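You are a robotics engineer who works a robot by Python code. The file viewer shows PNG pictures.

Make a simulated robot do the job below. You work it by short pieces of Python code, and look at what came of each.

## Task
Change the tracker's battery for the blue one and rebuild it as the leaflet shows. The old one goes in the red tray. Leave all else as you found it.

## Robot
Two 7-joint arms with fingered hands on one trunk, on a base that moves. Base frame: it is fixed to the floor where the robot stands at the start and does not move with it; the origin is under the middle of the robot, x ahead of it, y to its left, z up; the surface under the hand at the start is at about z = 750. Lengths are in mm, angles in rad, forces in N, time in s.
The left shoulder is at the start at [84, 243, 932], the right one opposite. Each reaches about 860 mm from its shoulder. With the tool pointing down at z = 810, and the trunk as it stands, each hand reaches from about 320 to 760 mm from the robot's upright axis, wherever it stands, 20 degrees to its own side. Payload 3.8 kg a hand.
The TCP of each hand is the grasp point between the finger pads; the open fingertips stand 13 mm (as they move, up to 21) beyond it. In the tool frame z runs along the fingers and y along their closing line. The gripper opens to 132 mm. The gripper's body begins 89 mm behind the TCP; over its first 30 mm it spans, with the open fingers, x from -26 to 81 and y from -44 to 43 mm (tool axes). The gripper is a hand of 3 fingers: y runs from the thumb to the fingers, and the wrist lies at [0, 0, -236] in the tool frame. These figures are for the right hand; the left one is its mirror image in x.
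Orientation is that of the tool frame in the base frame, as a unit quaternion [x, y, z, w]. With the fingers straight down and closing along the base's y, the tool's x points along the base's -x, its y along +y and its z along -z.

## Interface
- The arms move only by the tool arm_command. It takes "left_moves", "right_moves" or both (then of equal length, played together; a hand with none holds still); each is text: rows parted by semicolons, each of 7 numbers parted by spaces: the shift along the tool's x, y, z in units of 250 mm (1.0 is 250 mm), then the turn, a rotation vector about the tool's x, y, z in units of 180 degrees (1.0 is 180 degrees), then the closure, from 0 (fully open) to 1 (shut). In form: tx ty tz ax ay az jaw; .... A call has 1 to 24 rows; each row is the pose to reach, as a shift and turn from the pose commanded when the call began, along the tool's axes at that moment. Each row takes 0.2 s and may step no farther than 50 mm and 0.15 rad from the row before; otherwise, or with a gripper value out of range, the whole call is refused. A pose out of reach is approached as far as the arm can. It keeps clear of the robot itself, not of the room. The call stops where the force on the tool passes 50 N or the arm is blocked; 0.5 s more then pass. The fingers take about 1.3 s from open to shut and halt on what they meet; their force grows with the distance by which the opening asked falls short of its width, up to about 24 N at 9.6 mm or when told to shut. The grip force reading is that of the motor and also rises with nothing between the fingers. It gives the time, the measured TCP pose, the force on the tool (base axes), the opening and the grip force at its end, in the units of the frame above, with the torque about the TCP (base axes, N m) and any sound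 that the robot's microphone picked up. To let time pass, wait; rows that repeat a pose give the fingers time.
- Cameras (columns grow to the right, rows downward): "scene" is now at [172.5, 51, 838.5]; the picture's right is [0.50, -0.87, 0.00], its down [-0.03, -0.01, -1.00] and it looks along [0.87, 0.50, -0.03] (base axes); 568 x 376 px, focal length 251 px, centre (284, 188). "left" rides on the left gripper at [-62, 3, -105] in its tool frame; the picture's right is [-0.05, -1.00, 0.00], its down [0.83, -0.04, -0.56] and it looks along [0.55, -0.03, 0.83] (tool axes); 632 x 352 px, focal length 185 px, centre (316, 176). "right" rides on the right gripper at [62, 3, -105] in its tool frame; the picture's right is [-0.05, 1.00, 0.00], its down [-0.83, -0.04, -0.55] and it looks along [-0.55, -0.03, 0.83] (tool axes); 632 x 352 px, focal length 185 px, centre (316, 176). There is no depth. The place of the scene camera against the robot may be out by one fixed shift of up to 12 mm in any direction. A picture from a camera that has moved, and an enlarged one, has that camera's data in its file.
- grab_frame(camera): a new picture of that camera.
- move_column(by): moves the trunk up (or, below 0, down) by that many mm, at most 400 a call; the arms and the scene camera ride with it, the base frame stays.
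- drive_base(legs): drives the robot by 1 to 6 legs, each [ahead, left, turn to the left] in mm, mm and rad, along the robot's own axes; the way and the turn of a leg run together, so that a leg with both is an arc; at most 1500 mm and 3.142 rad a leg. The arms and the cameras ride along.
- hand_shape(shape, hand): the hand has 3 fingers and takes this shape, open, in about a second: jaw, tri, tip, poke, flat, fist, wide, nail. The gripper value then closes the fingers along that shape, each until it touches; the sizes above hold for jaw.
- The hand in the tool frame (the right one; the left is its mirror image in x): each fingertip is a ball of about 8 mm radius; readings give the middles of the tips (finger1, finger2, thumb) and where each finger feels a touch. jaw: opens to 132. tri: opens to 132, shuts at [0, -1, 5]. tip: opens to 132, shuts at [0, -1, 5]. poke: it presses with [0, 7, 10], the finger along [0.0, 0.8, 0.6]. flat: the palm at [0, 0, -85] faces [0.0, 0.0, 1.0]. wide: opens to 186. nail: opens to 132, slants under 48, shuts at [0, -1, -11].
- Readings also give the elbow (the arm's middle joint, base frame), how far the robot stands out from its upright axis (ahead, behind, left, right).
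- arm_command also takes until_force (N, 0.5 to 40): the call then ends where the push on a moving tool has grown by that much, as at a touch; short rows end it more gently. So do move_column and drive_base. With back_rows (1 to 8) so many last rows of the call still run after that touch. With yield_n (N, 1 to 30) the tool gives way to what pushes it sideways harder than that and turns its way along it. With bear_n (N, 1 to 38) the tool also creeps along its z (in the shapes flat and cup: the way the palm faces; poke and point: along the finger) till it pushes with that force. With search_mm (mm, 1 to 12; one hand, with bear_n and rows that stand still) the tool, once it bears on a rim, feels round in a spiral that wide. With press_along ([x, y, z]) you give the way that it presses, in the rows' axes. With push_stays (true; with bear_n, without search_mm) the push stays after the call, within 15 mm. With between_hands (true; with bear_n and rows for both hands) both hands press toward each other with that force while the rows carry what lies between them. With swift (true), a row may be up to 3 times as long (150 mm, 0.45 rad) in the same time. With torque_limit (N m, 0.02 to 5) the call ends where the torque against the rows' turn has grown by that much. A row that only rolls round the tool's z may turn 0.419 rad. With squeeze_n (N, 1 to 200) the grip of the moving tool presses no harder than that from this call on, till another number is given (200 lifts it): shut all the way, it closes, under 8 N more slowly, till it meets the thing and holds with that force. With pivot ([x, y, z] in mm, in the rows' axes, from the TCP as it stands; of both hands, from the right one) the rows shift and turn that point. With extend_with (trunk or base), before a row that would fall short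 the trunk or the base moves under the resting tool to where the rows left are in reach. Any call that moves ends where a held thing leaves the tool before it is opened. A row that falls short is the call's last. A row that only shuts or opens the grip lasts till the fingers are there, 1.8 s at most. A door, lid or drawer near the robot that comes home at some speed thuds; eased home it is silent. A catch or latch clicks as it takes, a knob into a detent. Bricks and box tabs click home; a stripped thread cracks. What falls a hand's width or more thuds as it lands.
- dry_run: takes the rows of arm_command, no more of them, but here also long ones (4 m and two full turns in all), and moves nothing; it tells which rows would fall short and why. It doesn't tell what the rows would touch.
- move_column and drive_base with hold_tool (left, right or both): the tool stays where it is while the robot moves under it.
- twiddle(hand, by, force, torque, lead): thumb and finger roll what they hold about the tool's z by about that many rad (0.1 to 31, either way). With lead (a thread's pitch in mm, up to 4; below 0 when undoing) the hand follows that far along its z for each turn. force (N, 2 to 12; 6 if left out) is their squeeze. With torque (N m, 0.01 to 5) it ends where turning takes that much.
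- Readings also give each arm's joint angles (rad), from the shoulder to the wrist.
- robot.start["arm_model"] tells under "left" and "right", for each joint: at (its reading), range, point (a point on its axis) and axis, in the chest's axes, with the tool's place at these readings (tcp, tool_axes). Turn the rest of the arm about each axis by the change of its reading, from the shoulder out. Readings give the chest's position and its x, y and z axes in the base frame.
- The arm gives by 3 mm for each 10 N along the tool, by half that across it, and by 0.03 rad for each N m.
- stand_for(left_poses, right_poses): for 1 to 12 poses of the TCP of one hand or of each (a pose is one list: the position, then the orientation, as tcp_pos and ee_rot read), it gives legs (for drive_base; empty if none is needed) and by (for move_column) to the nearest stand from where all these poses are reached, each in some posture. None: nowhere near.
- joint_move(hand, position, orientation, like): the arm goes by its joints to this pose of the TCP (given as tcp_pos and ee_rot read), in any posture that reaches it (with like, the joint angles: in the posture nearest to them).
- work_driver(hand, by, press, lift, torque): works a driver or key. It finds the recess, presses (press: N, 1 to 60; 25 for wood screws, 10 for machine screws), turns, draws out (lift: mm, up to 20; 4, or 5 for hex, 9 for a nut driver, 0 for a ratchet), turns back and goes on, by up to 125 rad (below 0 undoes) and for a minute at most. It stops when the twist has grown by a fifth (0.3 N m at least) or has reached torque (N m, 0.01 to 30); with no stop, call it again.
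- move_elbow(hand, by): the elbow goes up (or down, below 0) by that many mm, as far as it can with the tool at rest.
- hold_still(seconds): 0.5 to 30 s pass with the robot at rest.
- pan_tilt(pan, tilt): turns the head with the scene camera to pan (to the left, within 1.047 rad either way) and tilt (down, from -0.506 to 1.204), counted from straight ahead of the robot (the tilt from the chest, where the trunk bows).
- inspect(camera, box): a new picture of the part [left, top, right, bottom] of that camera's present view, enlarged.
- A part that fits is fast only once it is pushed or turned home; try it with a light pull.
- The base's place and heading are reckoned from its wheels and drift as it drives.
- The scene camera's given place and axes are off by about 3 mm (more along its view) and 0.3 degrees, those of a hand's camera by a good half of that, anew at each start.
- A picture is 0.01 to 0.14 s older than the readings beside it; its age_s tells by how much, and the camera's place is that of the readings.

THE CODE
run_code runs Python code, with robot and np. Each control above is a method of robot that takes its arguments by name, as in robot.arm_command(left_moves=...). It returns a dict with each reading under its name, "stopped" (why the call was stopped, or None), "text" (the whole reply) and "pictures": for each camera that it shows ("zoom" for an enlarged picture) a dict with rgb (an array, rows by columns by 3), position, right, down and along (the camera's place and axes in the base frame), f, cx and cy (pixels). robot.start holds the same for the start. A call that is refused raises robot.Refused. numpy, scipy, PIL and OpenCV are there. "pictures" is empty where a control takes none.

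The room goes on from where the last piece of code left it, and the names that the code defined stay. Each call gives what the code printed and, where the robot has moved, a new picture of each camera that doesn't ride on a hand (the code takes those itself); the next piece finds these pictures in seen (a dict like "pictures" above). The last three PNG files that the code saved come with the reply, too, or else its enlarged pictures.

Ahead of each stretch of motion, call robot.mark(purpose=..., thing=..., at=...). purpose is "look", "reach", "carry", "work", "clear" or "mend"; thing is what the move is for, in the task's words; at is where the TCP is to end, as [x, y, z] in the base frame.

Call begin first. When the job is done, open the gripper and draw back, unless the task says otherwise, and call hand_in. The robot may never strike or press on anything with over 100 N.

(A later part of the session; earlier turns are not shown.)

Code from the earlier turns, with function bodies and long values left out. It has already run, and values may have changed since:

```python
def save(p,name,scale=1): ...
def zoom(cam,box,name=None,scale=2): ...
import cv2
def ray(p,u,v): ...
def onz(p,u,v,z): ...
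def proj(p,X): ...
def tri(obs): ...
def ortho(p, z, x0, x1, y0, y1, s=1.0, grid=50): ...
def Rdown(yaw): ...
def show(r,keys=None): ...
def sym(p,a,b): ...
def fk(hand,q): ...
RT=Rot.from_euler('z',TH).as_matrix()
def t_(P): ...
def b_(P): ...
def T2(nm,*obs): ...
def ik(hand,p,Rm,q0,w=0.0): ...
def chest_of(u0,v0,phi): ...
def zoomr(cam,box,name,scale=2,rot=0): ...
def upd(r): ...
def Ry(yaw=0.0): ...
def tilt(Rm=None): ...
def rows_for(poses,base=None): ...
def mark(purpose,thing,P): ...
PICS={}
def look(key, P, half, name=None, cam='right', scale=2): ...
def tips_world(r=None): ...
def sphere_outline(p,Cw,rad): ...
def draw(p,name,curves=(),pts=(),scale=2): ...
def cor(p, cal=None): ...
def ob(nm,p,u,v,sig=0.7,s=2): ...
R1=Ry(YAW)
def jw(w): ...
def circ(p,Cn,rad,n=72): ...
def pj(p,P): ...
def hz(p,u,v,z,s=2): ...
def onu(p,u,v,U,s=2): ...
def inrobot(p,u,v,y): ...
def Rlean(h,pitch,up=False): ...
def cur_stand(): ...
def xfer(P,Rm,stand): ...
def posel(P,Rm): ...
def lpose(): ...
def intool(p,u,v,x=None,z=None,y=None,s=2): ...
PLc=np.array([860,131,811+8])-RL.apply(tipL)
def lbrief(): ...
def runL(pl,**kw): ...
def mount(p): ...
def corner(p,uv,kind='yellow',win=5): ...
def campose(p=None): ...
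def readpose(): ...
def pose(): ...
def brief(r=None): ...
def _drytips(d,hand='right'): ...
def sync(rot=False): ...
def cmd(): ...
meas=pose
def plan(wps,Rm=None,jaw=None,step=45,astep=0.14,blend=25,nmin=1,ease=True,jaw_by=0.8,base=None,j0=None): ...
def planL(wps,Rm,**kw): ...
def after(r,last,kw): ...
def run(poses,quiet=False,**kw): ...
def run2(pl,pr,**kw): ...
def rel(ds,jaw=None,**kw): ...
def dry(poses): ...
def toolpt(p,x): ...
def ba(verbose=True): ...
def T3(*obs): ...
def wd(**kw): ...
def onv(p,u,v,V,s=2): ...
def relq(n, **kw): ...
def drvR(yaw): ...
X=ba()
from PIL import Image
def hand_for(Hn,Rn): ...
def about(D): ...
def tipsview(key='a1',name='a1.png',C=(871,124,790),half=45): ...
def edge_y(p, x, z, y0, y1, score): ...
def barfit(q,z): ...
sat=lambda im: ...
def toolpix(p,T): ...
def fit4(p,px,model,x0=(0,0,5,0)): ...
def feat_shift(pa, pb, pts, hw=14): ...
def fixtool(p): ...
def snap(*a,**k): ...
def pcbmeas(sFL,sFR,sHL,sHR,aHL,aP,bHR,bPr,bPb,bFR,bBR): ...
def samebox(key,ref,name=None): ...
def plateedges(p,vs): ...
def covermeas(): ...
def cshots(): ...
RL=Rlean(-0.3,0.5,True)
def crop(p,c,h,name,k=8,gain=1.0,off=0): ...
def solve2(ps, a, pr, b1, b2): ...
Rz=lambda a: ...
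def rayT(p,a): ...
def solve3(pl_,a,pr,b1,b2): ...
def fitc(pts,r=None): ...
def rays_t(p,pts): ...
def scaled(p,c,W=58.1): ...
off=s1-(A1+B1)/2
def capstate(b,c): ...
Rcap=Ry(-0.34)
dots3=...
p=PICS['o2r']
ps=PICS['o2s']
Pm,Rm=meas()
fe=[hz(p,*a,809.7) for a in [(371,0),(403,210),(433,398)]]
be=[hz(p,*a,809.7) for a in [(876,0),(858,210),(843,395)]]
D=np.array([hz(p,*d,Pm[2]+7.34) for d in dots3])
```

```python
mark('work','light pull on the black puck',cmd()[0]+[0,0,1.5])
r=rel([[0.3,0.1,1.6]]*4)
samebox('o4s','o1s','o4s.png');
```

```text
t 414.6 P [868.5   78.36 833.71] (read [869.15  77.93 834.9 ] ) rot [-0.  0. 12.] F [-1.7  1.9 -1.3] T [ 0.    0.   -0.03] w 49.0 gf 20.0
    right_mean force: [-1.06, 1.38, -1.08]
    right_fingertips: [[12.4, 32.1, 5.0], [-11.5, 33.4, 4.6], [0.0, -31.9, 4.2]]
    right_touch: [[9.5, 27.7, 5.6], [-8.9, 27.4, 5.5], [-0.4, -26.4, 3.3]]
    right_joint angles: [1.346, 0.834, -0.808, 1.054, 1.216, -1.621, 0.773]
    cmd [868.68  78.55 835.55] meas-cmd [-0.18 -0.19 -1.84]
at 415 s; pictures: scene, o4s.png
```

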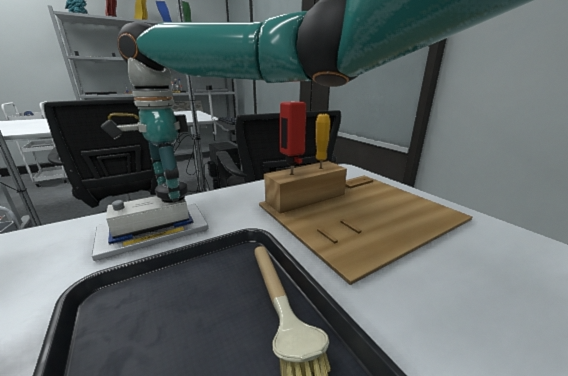

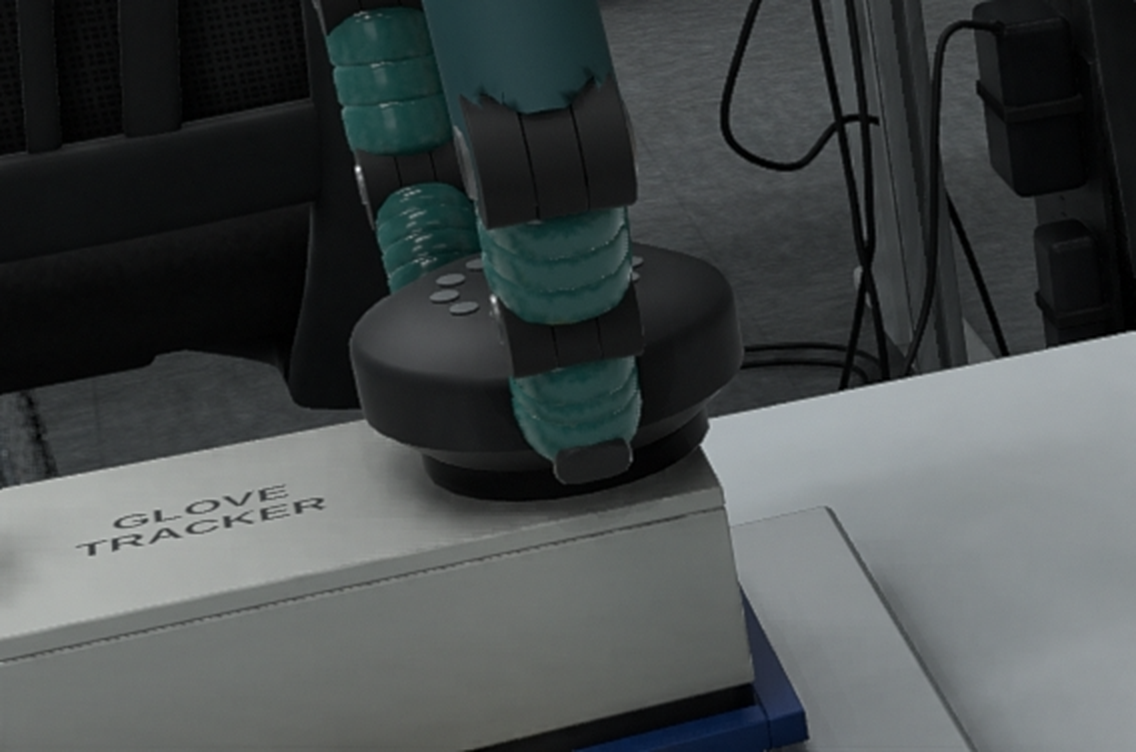

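```python
p0,Rc=cmd();E=np.array([735.,10.,965.])
mark('clear','black puck and tracker',E)
q=p0+[-0.1,0,-2.4]
r=run([(q,Rc,1.0),(q,Rc,jw(76))])
if not r.get('right_touch') or all(t is None for t in r['right_touch']):
    p0,Rc=cmd()
    run(plan([p0+[0,0,70],E],R1,jw(100),nmin=10,blend=40))
look('z1',(871,124,800),45,'z1.png',cam='scene');
snap('z2',[0,0,632,352],'z2.png',cam='right');snap('z3',[0,0,632,352],'z3.png',cam='left');lbrief()
```

```text
t 415.9 P [868.79  78.89 832.16] (read [868.72  78.2  832.7 ] ) rot [-0.  1. 13.] F [-0.   0.5  0.1] T [-0.02  0.02  0.  ] w 74.6 gf 0.1
    right_fingertips: [[11.7, 46.3, 4.7], [-11.6, 45.8, 4.4], [-0.2, -46.8, 4.8]]
    right_joint angles: [1.342, 0.831, -0.808, 1.051, 1.215, -1.618, 0.771]
    cmd [868.58  78.55 833.15] meas-cmd [ 0.21  0.34 -0.99]
t 418.2 P [734.56   8.52 965.27] (read [734.64   9.32 965.7 ] ) rot [-1. -2. 12.] F [-0.6  0.4 -0.3] T [ 0.01 -0.03 -0.02] w 97.5 gf 0.0
    right_fingertips: [[12.1, 57.5, 5.3], [-12.4, 57.2, 5.5], [0.4, -59.0, 4.0]]
    right_joint angles: [1.244, 1.319, -0.663, 1.868, 1.578, -1.796, 1.176]
    cmd [735.  10. 965.] meas-cmd [-0.44 -1.48  0.27]
t 418.2 L [660.59 276.07 909.7 ] tips [[668.6, 261.4, 905.4], [679.2, 283.8, 908.1], [669.8, 273.5, 956.6]] F [-0.4 -0.  -0.7] q [1.187, 0.733, -1.087, 2.192, 0.281, -1.176, 1.079] touch None stop None chest [141.1, 198.5, 1144.7] head [-0.899, 0.401]
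at 418 s; pictures: scene, z1.png, z2.png, z3.png
```

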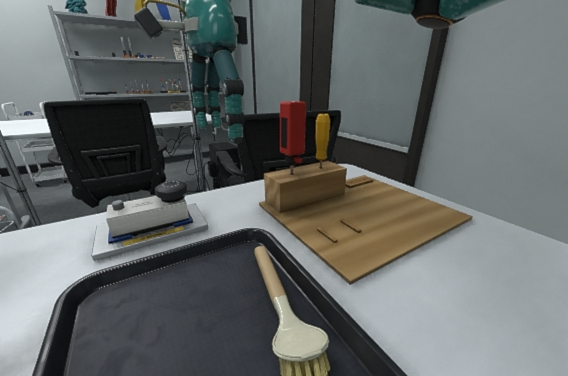

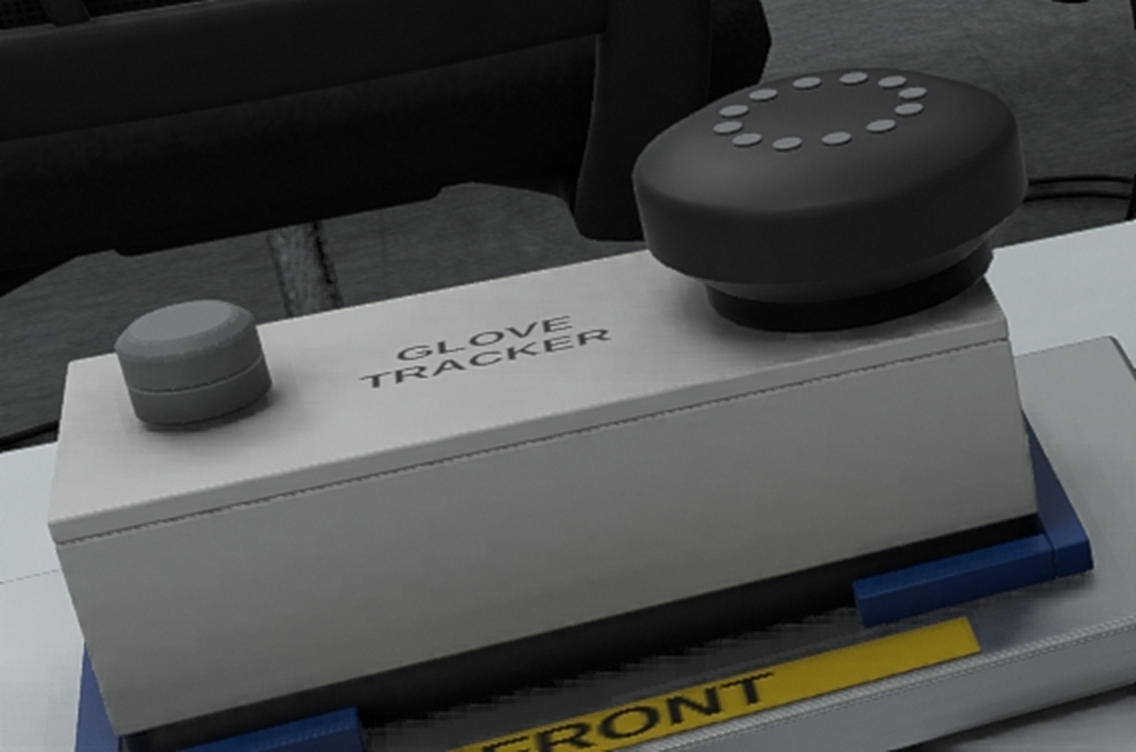

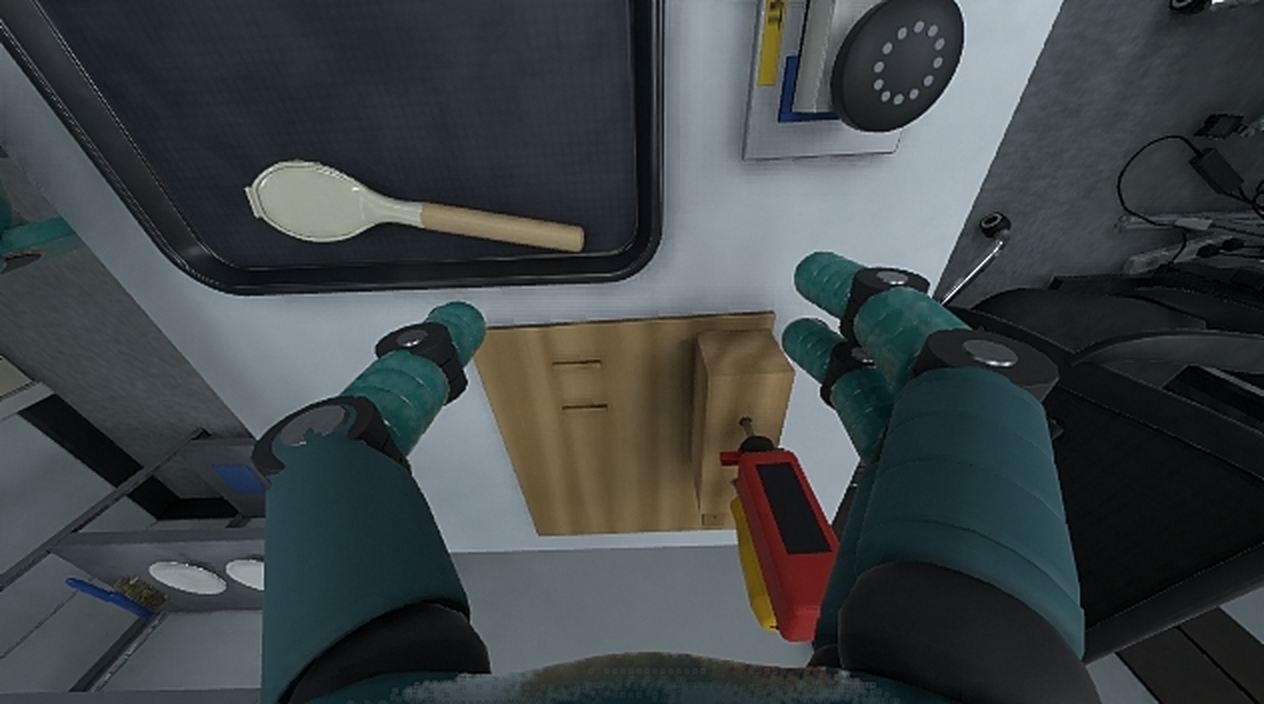

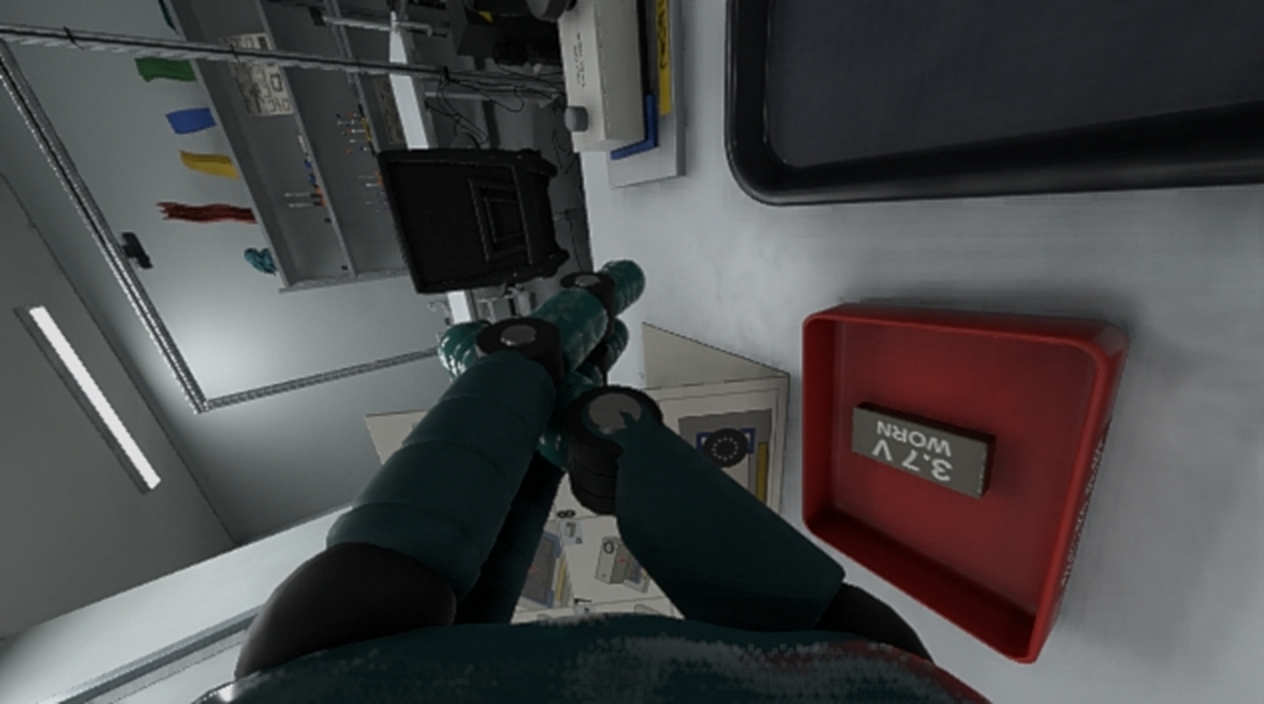

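```python
ps=PICS['z1']
print('cap top',onu(ps,183,319,870.5),X['capTop'])
print('puck top',onu(ps,820,110,871.0),X['puckTop'])
print('cover corners',onu(ps,49,523,841.3),onu(ps,1005,318,842),X['coverFL'])
look('z4',(828,-200,890),110,'z4.png',cam='scene');
print('red top',onu(PICS['z4'],0,0,828) is not None, X['redtop'], pj(PICS['z4'],X['redtop'])*2, pj(PICS['z4'],X['yeltop'])*2)
look('z5',(871,124,790),90,'z5.png',cam='left');
```

```text
cap top [870.5  170.18 825.07] [870.44 170.31 823.16]
puck top [871.    78.26 840.52] [871.45  77.81 840.79]
cover corners [841.3  189.03 809.82] [842.    58.94 810.49] [841.19 189.05 809.45]
red top True [ 828.12 -172.07  987.5 ] [475.96  51.81] [705.49 147.01]
at 418 s; pictures: z4.png, z5.png
```

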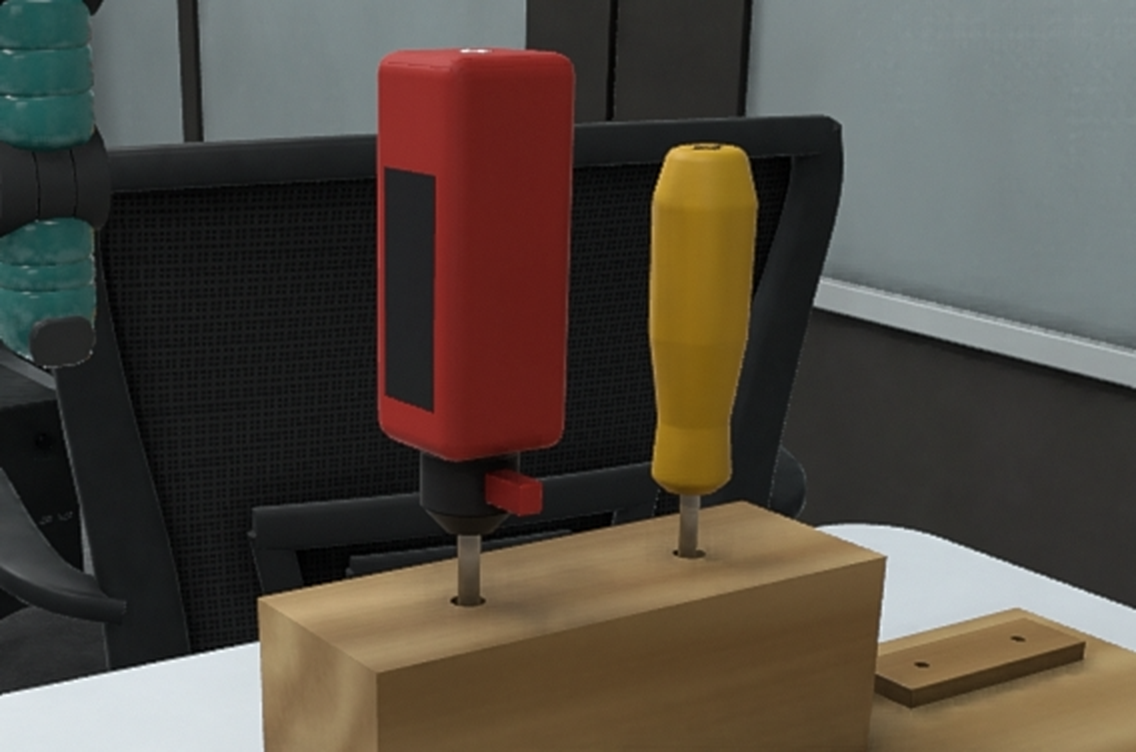

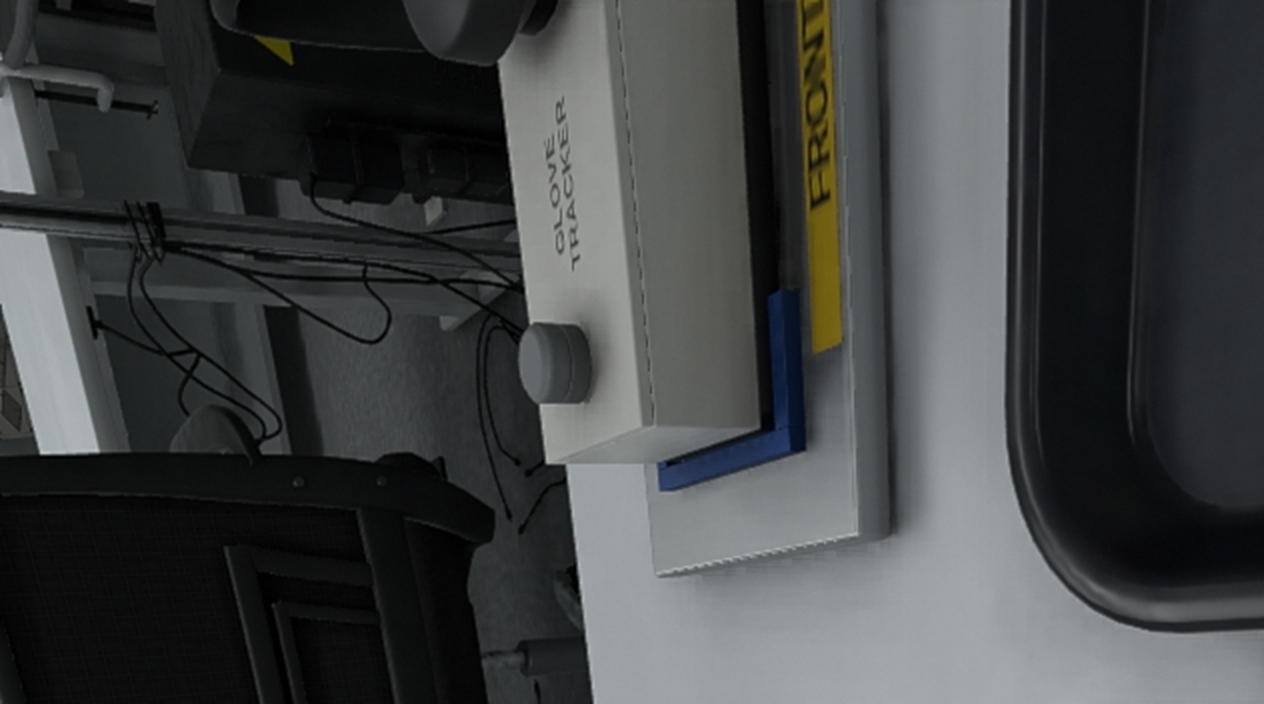

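```python
keys=list(PICS.keys());print([(k,PICS[k]['cam']) for k in keys[:45]])
def tile(p,P,half=16,size=360):
    c=pj(p,P);pc=cor(p);d=(b_(P)-pc['position'])@pc['along'];h=half*pc['f']/d
    M=np.array([[size/(2*h),0,-(c[0]-h)*size/(2*h)],[0,size/(2*h),-(c[1]-h)*size/(2*h)]])
    H,W=p['rgb'].shape[:2]
    ok=0<c[0]<W and 0<c[1]<H and d>0
    return cv2.warpAffine(np.ascontiguousarray(p['rgb']),M,(size,size),flags=cv2.INTER_CUBIC),ok,h
T_=[]
for k in keys[:60]:
    p=PICS[k]
    if p['cam']=='scene':
        try:
            im,ok,h=tile(p,np.array([870.5,170.2,817]))
            if ok and h>18: T_.append((k,im,h,t_(cor(p)['position']).round(0)))
        except Exception as e: print(k,e)
print([(k,round(h),pos) for k,_,h,pos in T_])
ims=[x[1] for x in T_[:5]]+[tile(PICS['z1'],np.array([870.5,170.2,817]))[0]]
while len(ims)<6: ims.insert(-1,np.zeros_like(ims[0]))
Image.fromarray(np.vstack([np.hstack(ims[:3]),np.hstack(ims[3:])])).save('cmp.png')
```

```text
[('h0', 'left'), ('h0z', 'right'), ('h0a', 'right'), ('h0b', 'right'), ('h0c', 'right'), ('f0a', 'right'), ('f0b', 'right'), ('f0s', 'scene'), ('h1', 'left'), ('h1b', 'right'), ('h1s', 'scene'), ('g1', 'left'), ('g1s', 'scene'), ('g2s', 'scene'), ('g3s', 'scene'), ('l4', 'left'), ('h2', 'left'), ('h2a', 'right'), ('h2s', 'scene'), ('h2c', 'right'), ('h2t', 'scene'), ('l5', 'left'), ('l5z', 'left'), ('l6', 'left'), ('l7', 'left'), ('l8', 'left'), ('h3', 'left'), ('l9', 'left'), ('l10', 'left'), ('puckheld', 'right'), ('c1', 'right'), ('l11', 'left'), ('c2', 'right'), ('c3', 'right'), ('capheld', 'right'), ('capheld2', 'right'), ('s1a', 'right'), ('s1b', 'right'), ('s1s', 'scene'), ('cappk', 'right'), ('d0', 'scene'), ('d0z', 'right'), ('d0s', 'scene'), ('d1z', 'right'), ('d1s', 'scene')]
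[('f0s', 40, array([ 291.,  118., 1023.])), ('h1s', 40, array([ 291.,  118., 1020.])), ('g1s', 40, array([ 291.,  118., 1020.])), ('g2s', 40, array([ 292.,  118., 1020.])), ('g3s', 40, array([ 291.,  118., 1020.])), ('h2s', 38, array([ 368.,  114., 1021.])), ('s1s', 48, array([ 368.,  115., 1021.])), ('d6s', 53, array([ 369.,  115., 1023.])), ('d7s', 53, array([ 368.,  115., 1022.]))]
at 418 s; pictures: cmp.png
```

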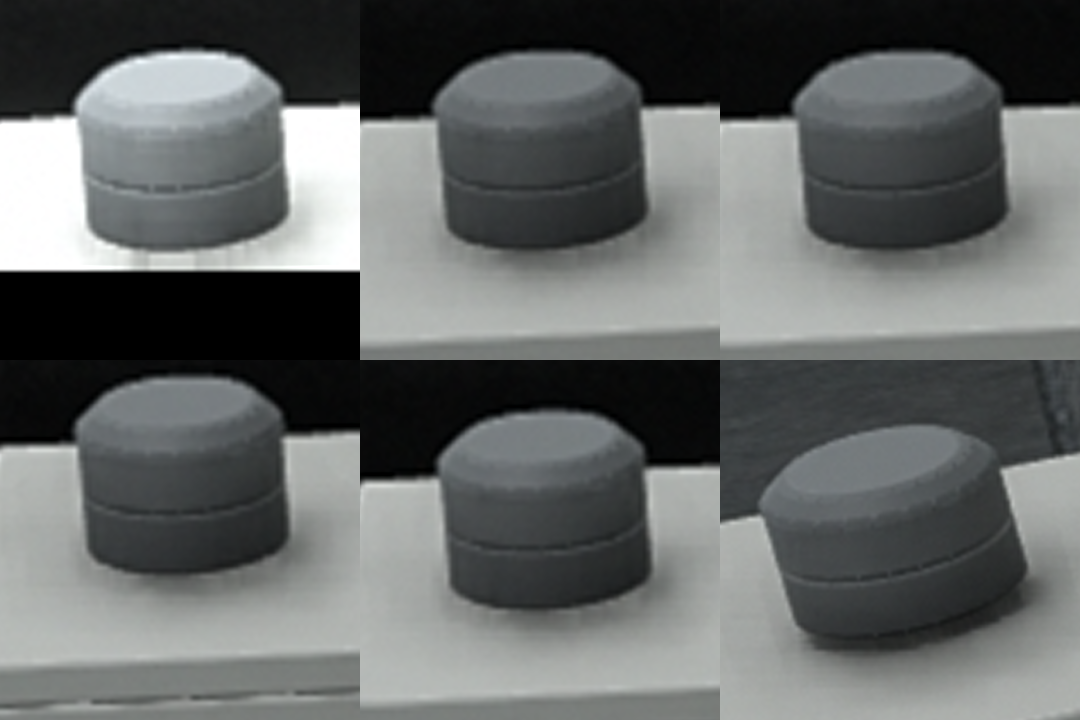

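```python
def rect(p,U=870.5,v0=200,v1=140,z0=832,z1=792,s=14):
    vs=np.linspace(v0,v1,int((v0-v1)*s));zs=np.linspace(z0,z1,int((z0-z1)*s))
    V,Z=np.meshgrid(vs,zs);P=np.stack([np.full(V.shape,U),V,Z],-1).reshape(-1,3)@RT.T
    pc=cor(p);d=P-pc['position'];zz=d@pc['along']
    x=pc['cx']+pc['f']*(d@pc['right'])/zz;y=pc['cy']+pc['f']*(d@pc['down'])/zz
    im=cv2.remap(np.ascontiguousarray(p['rgb']),(x-0.5).reshape(V.shape).astype(np.float32),(y-0.5).reshape(V.shape).astype(np.float32),cv2.INTER_CUBIC)
    for z in range(795,832,5):
        yy=int((z0-z)*s);im[yy,:25]=(255,0,0);im[yy,-25:]=(255,0,0)
    return im
pz=look('z6',(871,165,815),15,cam='scene')
Image.fromarray(np.vstack([rect(PICS['h2s']),rect(pz)])).save('cmp.png')
look('z7',(870.5,170,816),14,'z7.png',cam='left');
```

```text
at 418 s; pictures: cmp.png, z7.png
```

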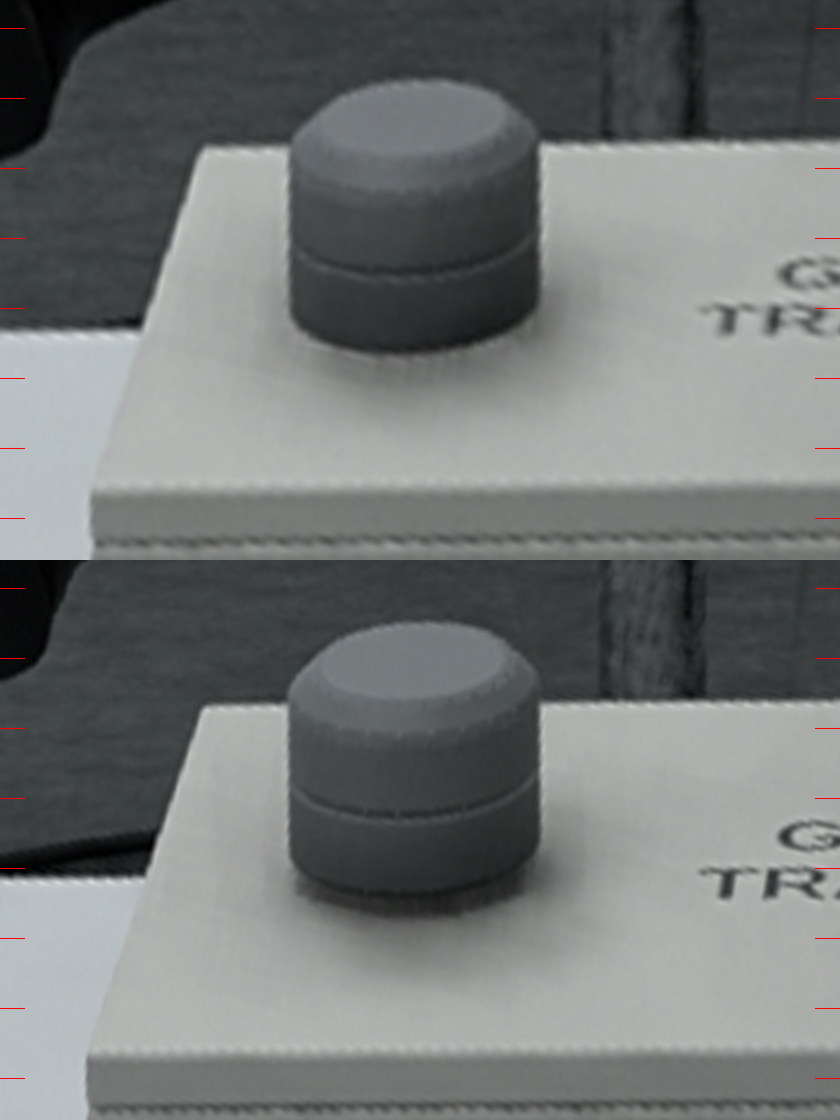

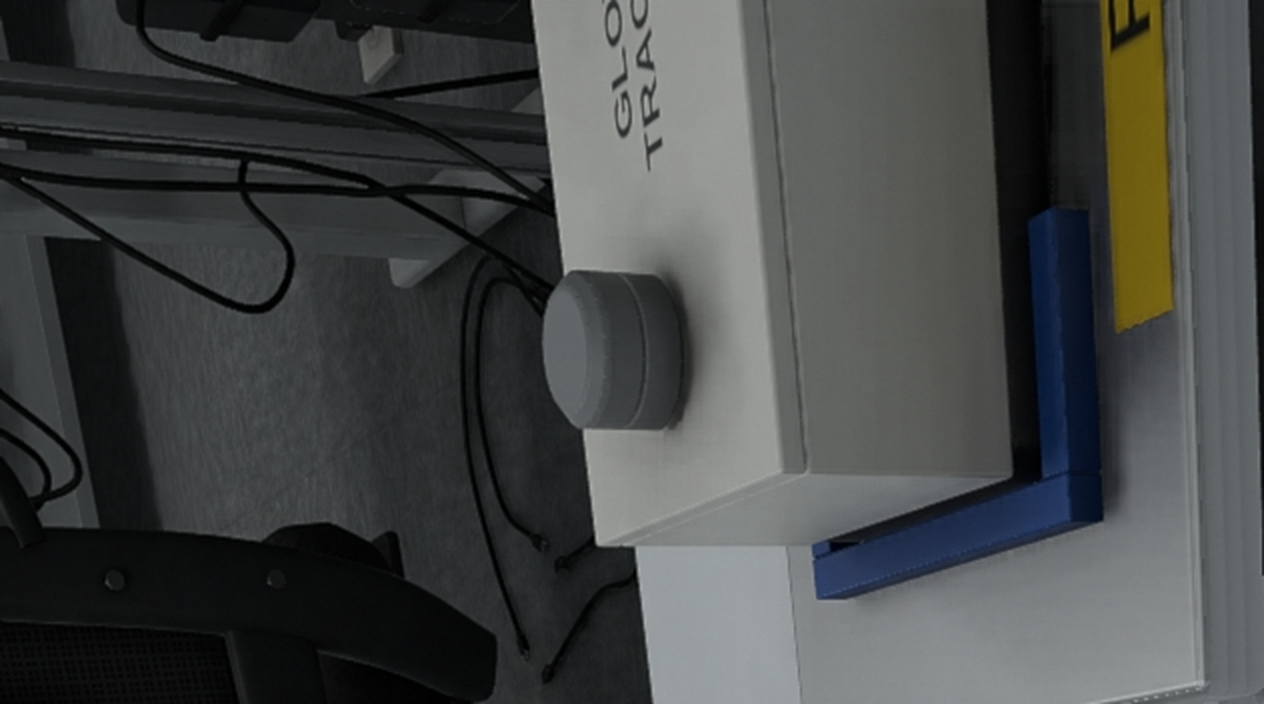

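```python
data={'m10x':([(84,385),(619,157)],(422,374)),'m11x':([(85,399),(626,167)],(428,378)),'m12x':([(346,447),(972,198)],(722,423)),'m13x':([(348,436),(964,188)],(722,421)),
'm14x':([(346,457),(973,208)],(724,433)),'m15x':([(85,379),(621,147)],(427,360)),'m16x':([(92,376),(635,144)],(437,359)),'m4x':([(336,466),(961,203)],(712,436)),'m3x':([(332,454),(949,196)],(706,431)),'m9x':([(324,455),(943,201)],(698,435))}
for k,(c,rim) in data.items():
    b=PICS[k];o,h,A2,B2=scaled(b,c);s2=(A2+B2)/2+off
    (o,d),=rays_t(b,[rim]);ts=np.linspace(100,200,4001);Q=o+ts[:,None]*d;rr=np.linalg.norm(Q[:,:2]-s2[:2],axis=1);i=np.argmax(rr<9.0)
    print(k,'TCP over cover',(t_(b['tcp'])[2]-A2[2]).round(2),'rim gap',(Q[i,2]-A2[2]).round(2))
ims=[]
for k in ['s1a','s1b','c2','c3','m1r','f5r']:
    im,ok,h=tile(PICS[k],np.array([870.4,170.1,812]),14);ims.append(im);print(k,ok,round(h),t_(cor(PICS[k])['position']).round(0))
Image.fromarray(np.vstack([np.hstack(ims[:3]),np.hstack(ims[3:])])).save('cmp.png')
```

```text
m10x TCP over cover 30.23 rim gap 4.13
m11x TCP over cover 27.03 rim gap 1.51
m12x TCP over cover 13.82 rim gap 1.12
m13x TCP over cover 16.0 rim gap 3.21
m14x TCP over cover 13.08 rim gap 1.15
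m15x TCP over cover 29.89 rim gap 2.31
m16x TCP over cover 28.22 rim gap 2.36
m4x TCP over cover 12.72 rim gap 1.65
m3x TCP over cover 14.79 rim gap 2.95
m9x TCP over cover 14.28 rim gap 2.83
s1a True 77 [870. 195. 991.]
s1b False 91 [870. 195. 991.]
c2 True 70 [890. 227. 929.]
c3 True 20 [889. 228. 929.]
m1r True 96 [889. 225. 967.]
f5r True 60 [ 841.  222. 1083.]
at 418 s; pictures: cmp.png
```

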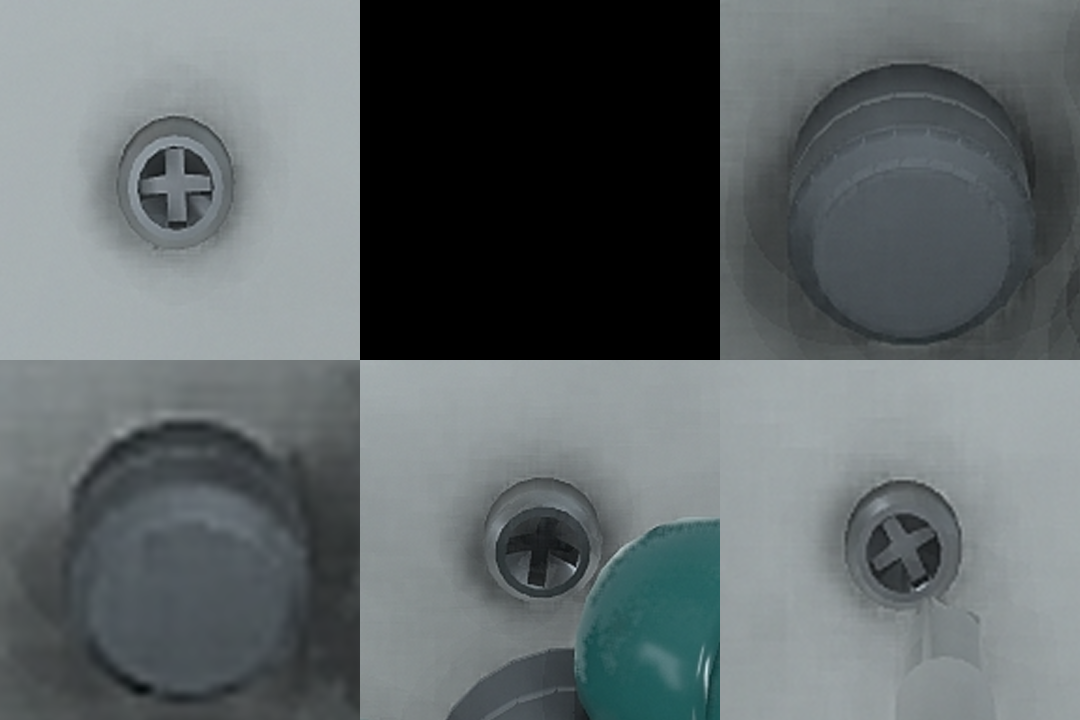

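```python
mark('mend','grey cap, which stands 1.3 mm proud',[868.4,171.2,826.5])
pl=planL([[760,205,888],[815,155,850],PLc+[0,0,8]],RL,nmin=11,blend=40)
pr=plan([[905,70,915]],Rcap,jw(30),nmin=len(pl));assert len(pl)==len(pr),(len(pl),len(pr))
print(robot.dry_run(left_moves=rows_for(pl,lpose()),right_moves=rows_for(pr,cmd()))['text'].split('\n')[0])
run2(pl,pr)
look('y0',(860,125,815),45,'y0.png',cam='left');
```

```text
every row is in reach
t 420.9 L [844.16 137.18 824.3 ] tips [[851.8, 122.0, 820.8], [863.2, 144.0, 823.8], [850.1, 135.1, 871.7]] F [ 0.4 -0.4 -0.6] q [1.358, 0.087, -1.168, 1.079, 0.147, -0.653, 1.023] touch None stop None chest [141.8, 198.8, 1147.0] head [-0.899, 0.401]
t 420.9 P [902.87  70.07 915.34] (read [903.49  70.1  915.  ] ) rot [  -2.    3. -338.] F [-0.3 -0.1 -0.3] T [ 0.02 -0.01  0.03] w 30.5 gf 0.1
    right_fingertips: [[11.7, 22.8, 5.4], [-11.5, 22.6, 4.8], [-1.1, -22.5, 3.8]]
    right_joint angles: [1.545, 0.831, -0.848, 0.838, 1.271, -1.709, 0.988]
    cmd [905.  70. 915.] meas-cmd [-2.13  0.07  0.34]
at 421 s; pictures: scene, y0.png
```

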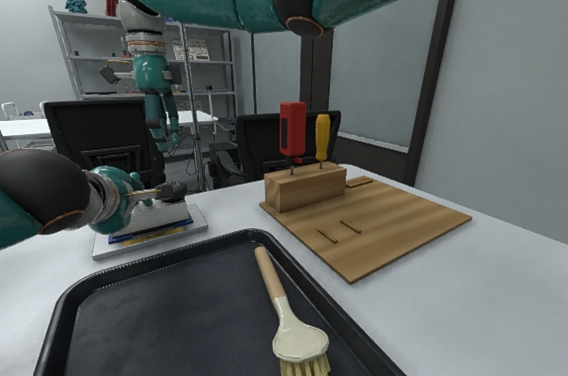

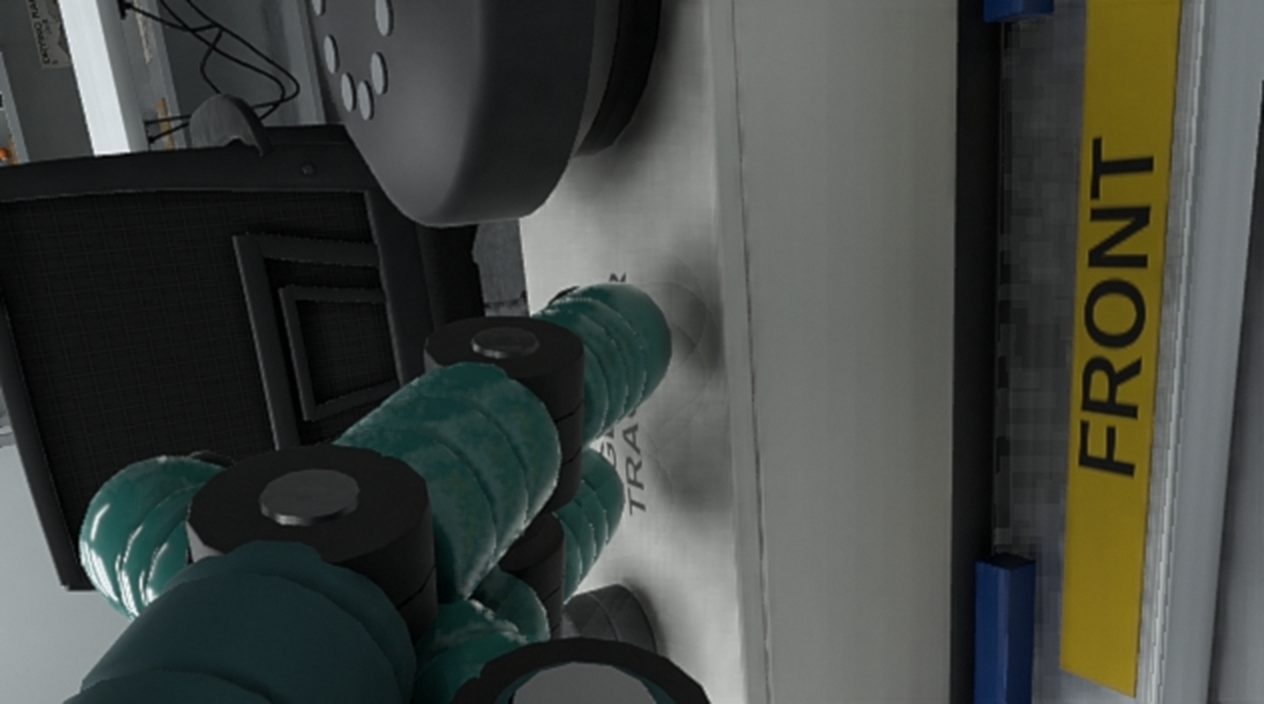

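```python
p0,Rl0=lpose()
pl=[(p0+[-4,-6,-d],Rl0,0.0) for d in [0,3,5,5,5]]
r=runL(pl,bear_n=10,press_along=[float(x) for x in Rl0.inv().apply([0,0,-1])],push_stays=True)
G=np.array([868.6,170.6,826.6])
run(plan([[900,145,898],G+[0,0,38],G+[0,0,20]],Rcap,nmin=7,blend=20))
samebox('y1x','m2x','y1x.png');samebox('y1c','m1c','y1c.png');
```

```text
t 422.4 L [839.41 129.67 815.5 ] tips [[854.9, 112.3, 821.0], [858.4, 137.3, 816.6], [844.4, 127.8, 864.6]] F [0.1 3.3 9.2] q [1.332, 0.065, -1.162, 1.061, 0.089, -0.642, 1.042] touch [None, [12.4, 3.3, 16.4], None] stop None chest [141.4, 197.3, 1145.3] head [-0.899, 0.401]
t 424.1 P [867.35 171.61 846.65] (read [867.21 171.33 847.3 ] ) rot [  -2.    2. -338.] F [ 0.1 -0.1  0. ] T [-0.02  0.02  0.02] w 30.9 gf 0.1
    right_fingertips: [[11.7, 22.8, 5.4], [-11.5, 22.6, 4.8], [-0.2, -24.8, 4.5]]
    right_joint angles: [1.531, 0.621, -0.922, 0.803, 1.232, -1.595, 1.152]
    cmd [868.6 170.6 846.6] meas-cmd [-1.25  1.01  0.05]
at 424 s; pictures: scene, y1x.png, y1c.png
```

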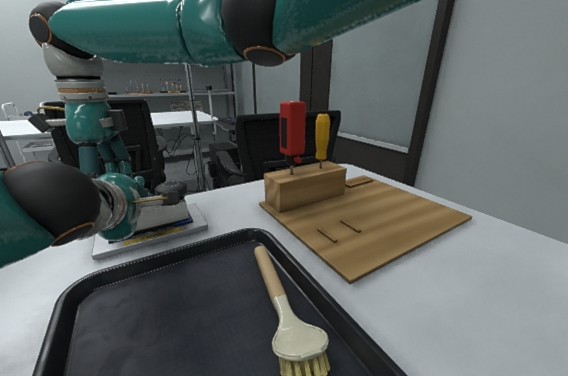

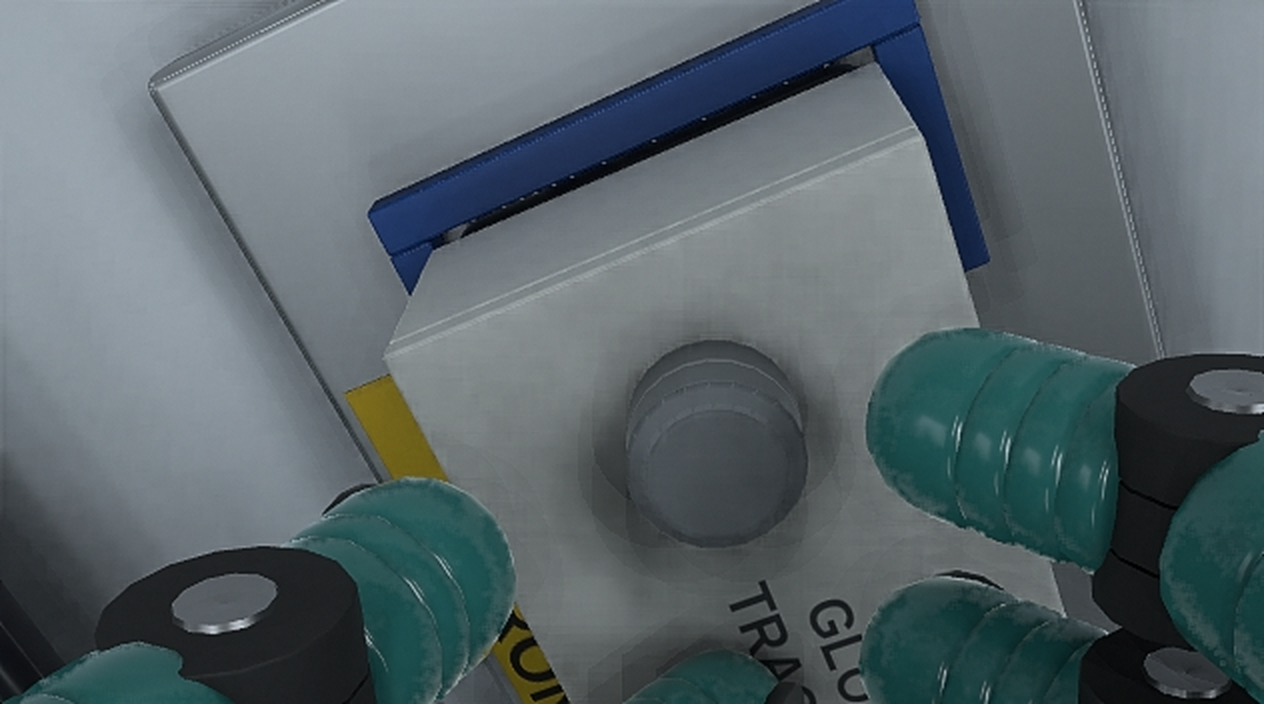

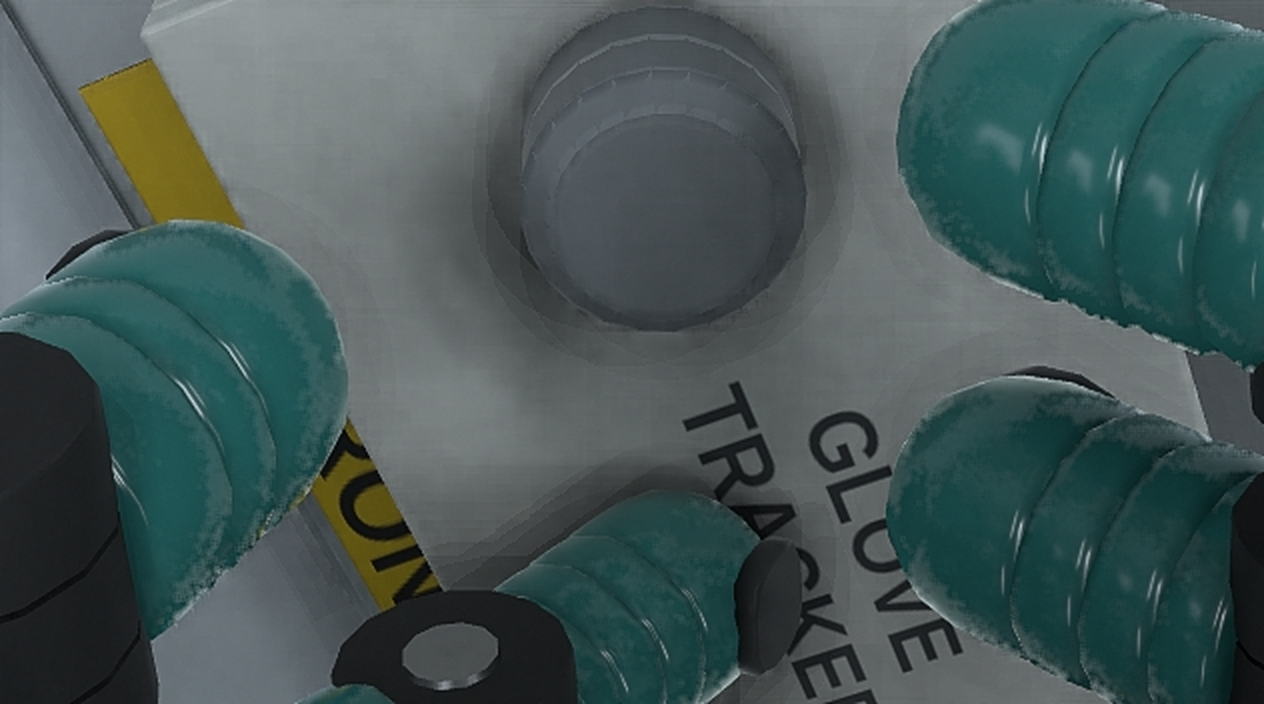

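```python
Pm,Rm=meas();ct=intool(PICS['y1c'],664,213,z=Pm[2]-824.6);print(ct)
d=Rm.apply([ct[0]+0.3,ct[1]-2.4,0]);G=Pm+d;G[2]=826.6;print(G)
run(plan([G],Rcap,jw(24),nmin=3),quiet=True);brief()
run([(G,Rcap,1.0)],squeeze_n=12)
r=rel([[0,0,0],[0,0,1.2],[0,0,2.4],[0,0,2.4]])
samebox('y2x','m2x','y2x.png');
```

```text
[-0.45  3.39 22.05]
[868.24 171.15 826.6 ]
t 425.3 P [866.93 171.61 827.66] (read [867.11 171.05 828.9 ] ) rot [  -1.    1. -338.] F [ 0.2  0.2 -0.6] T [ 0.02 -0.02  0.01] w 25.2 gf 0.0
    right_fingertips: [[12.2, 19.7, 5.4], [-11.7, 20.3, 4.6], [0.1, -21.7, 3.7]]
    right_joint angles: [1.506, 0.606, -0.925, 0.787, 1.218, -1.564, 1.145]
t 426.6 P [867.3  171.47 827.56] (read [867.48 170.91 828.8 ] ) rot [  -1.    1. -338.] F [ 0.3 -0.8 -0.4] T [0.01 0.01 0.01] w 10.7 gf 11.7
    right_mean force: [0.09, -0.07, 0.16]
    right_fingertips: [[12.2, 12.9, 4.7], [-11.9, 13.2, 5.2], [-0.5, -11.9, 3.3]]
    right_touch: [[6.5, 8.8, 4.5], [-6.7, 9.0, 4.9], [0.3, -4.7, 5.2]]
    right_joint angles: [1.506, 0.606, -0.925, 0.787, 1.218, -1.564, 1.143]
    cmd [868.24 171.15 826.6 ] meas-cmd [-0.94  0.32  0.96]
t 427.9 P [867.24 171.35 831.63] (read [866.4  171.43 831.8 ] ) rot [  -0.    1. -338.] F [-0.3  0.2  2.1] T [ 0.03  0.07 -0.01] w 10.1 gf 12.0
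    right_fingertips: [[12.4, 11.2, 4.7], [-11.9, 10.8, 4.8], [-0.5, -10.9, 2.7]]
    right_touch: [[7.1, 7.6, 4.4], [-6.7, 8.1, 5.6], [0.1, -6.5, 6.0]]
    right_joint angles: [1.51, 0.607, -0.922, 0.787, 1.22, -1.569, 1.143]
    heard: pop
    cmd [868.24 171.15 829.  ] meas-cmd [-1.    0.21  2.63]
at 428 s; pictures: scene, y2x.png
```

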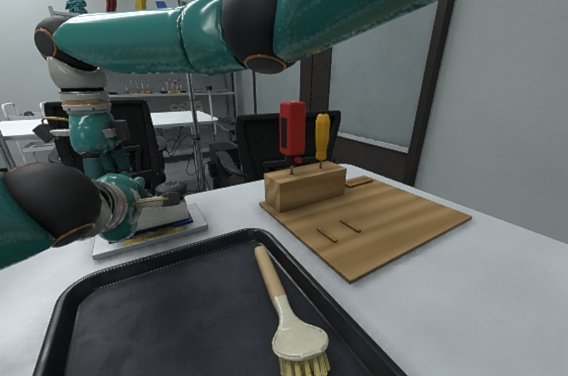

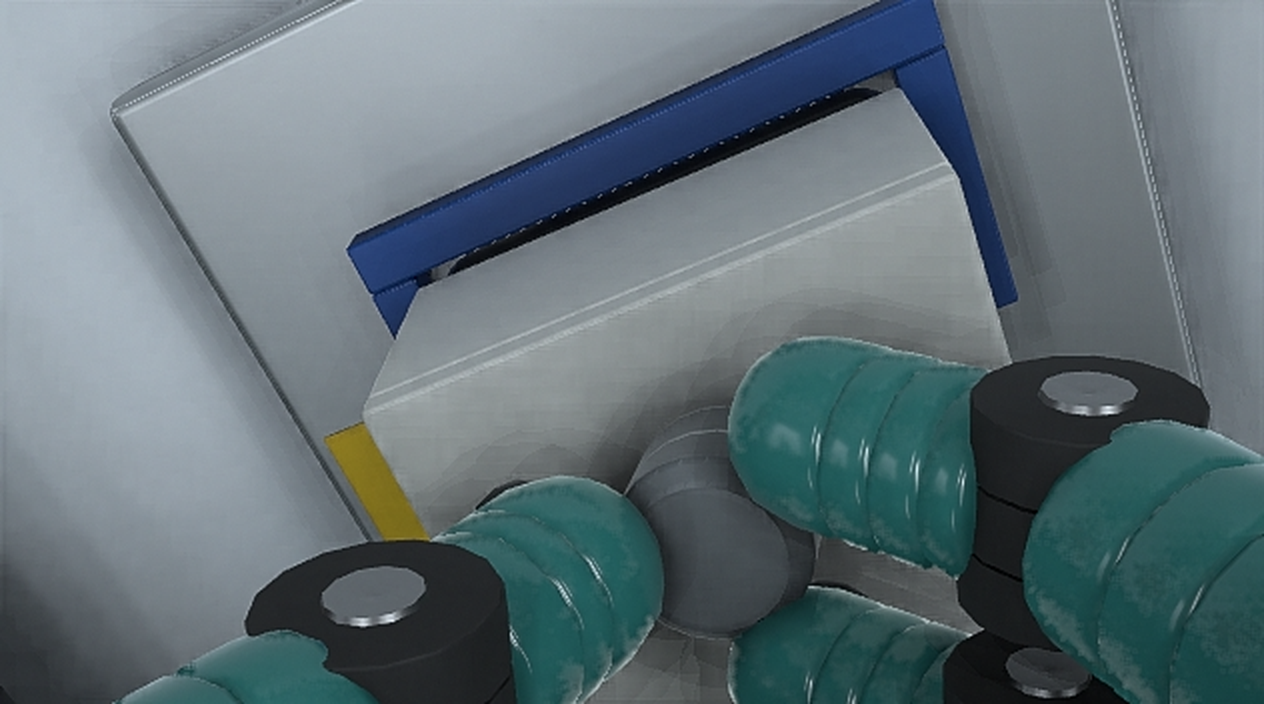

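```python
samebox('y2c','m1c','y2c.png');
look('y2l',(870,170,817),14,'y2l.png',cam='left');
```

```text
at 428 s; pictures: y2c.png, y2l.png
```

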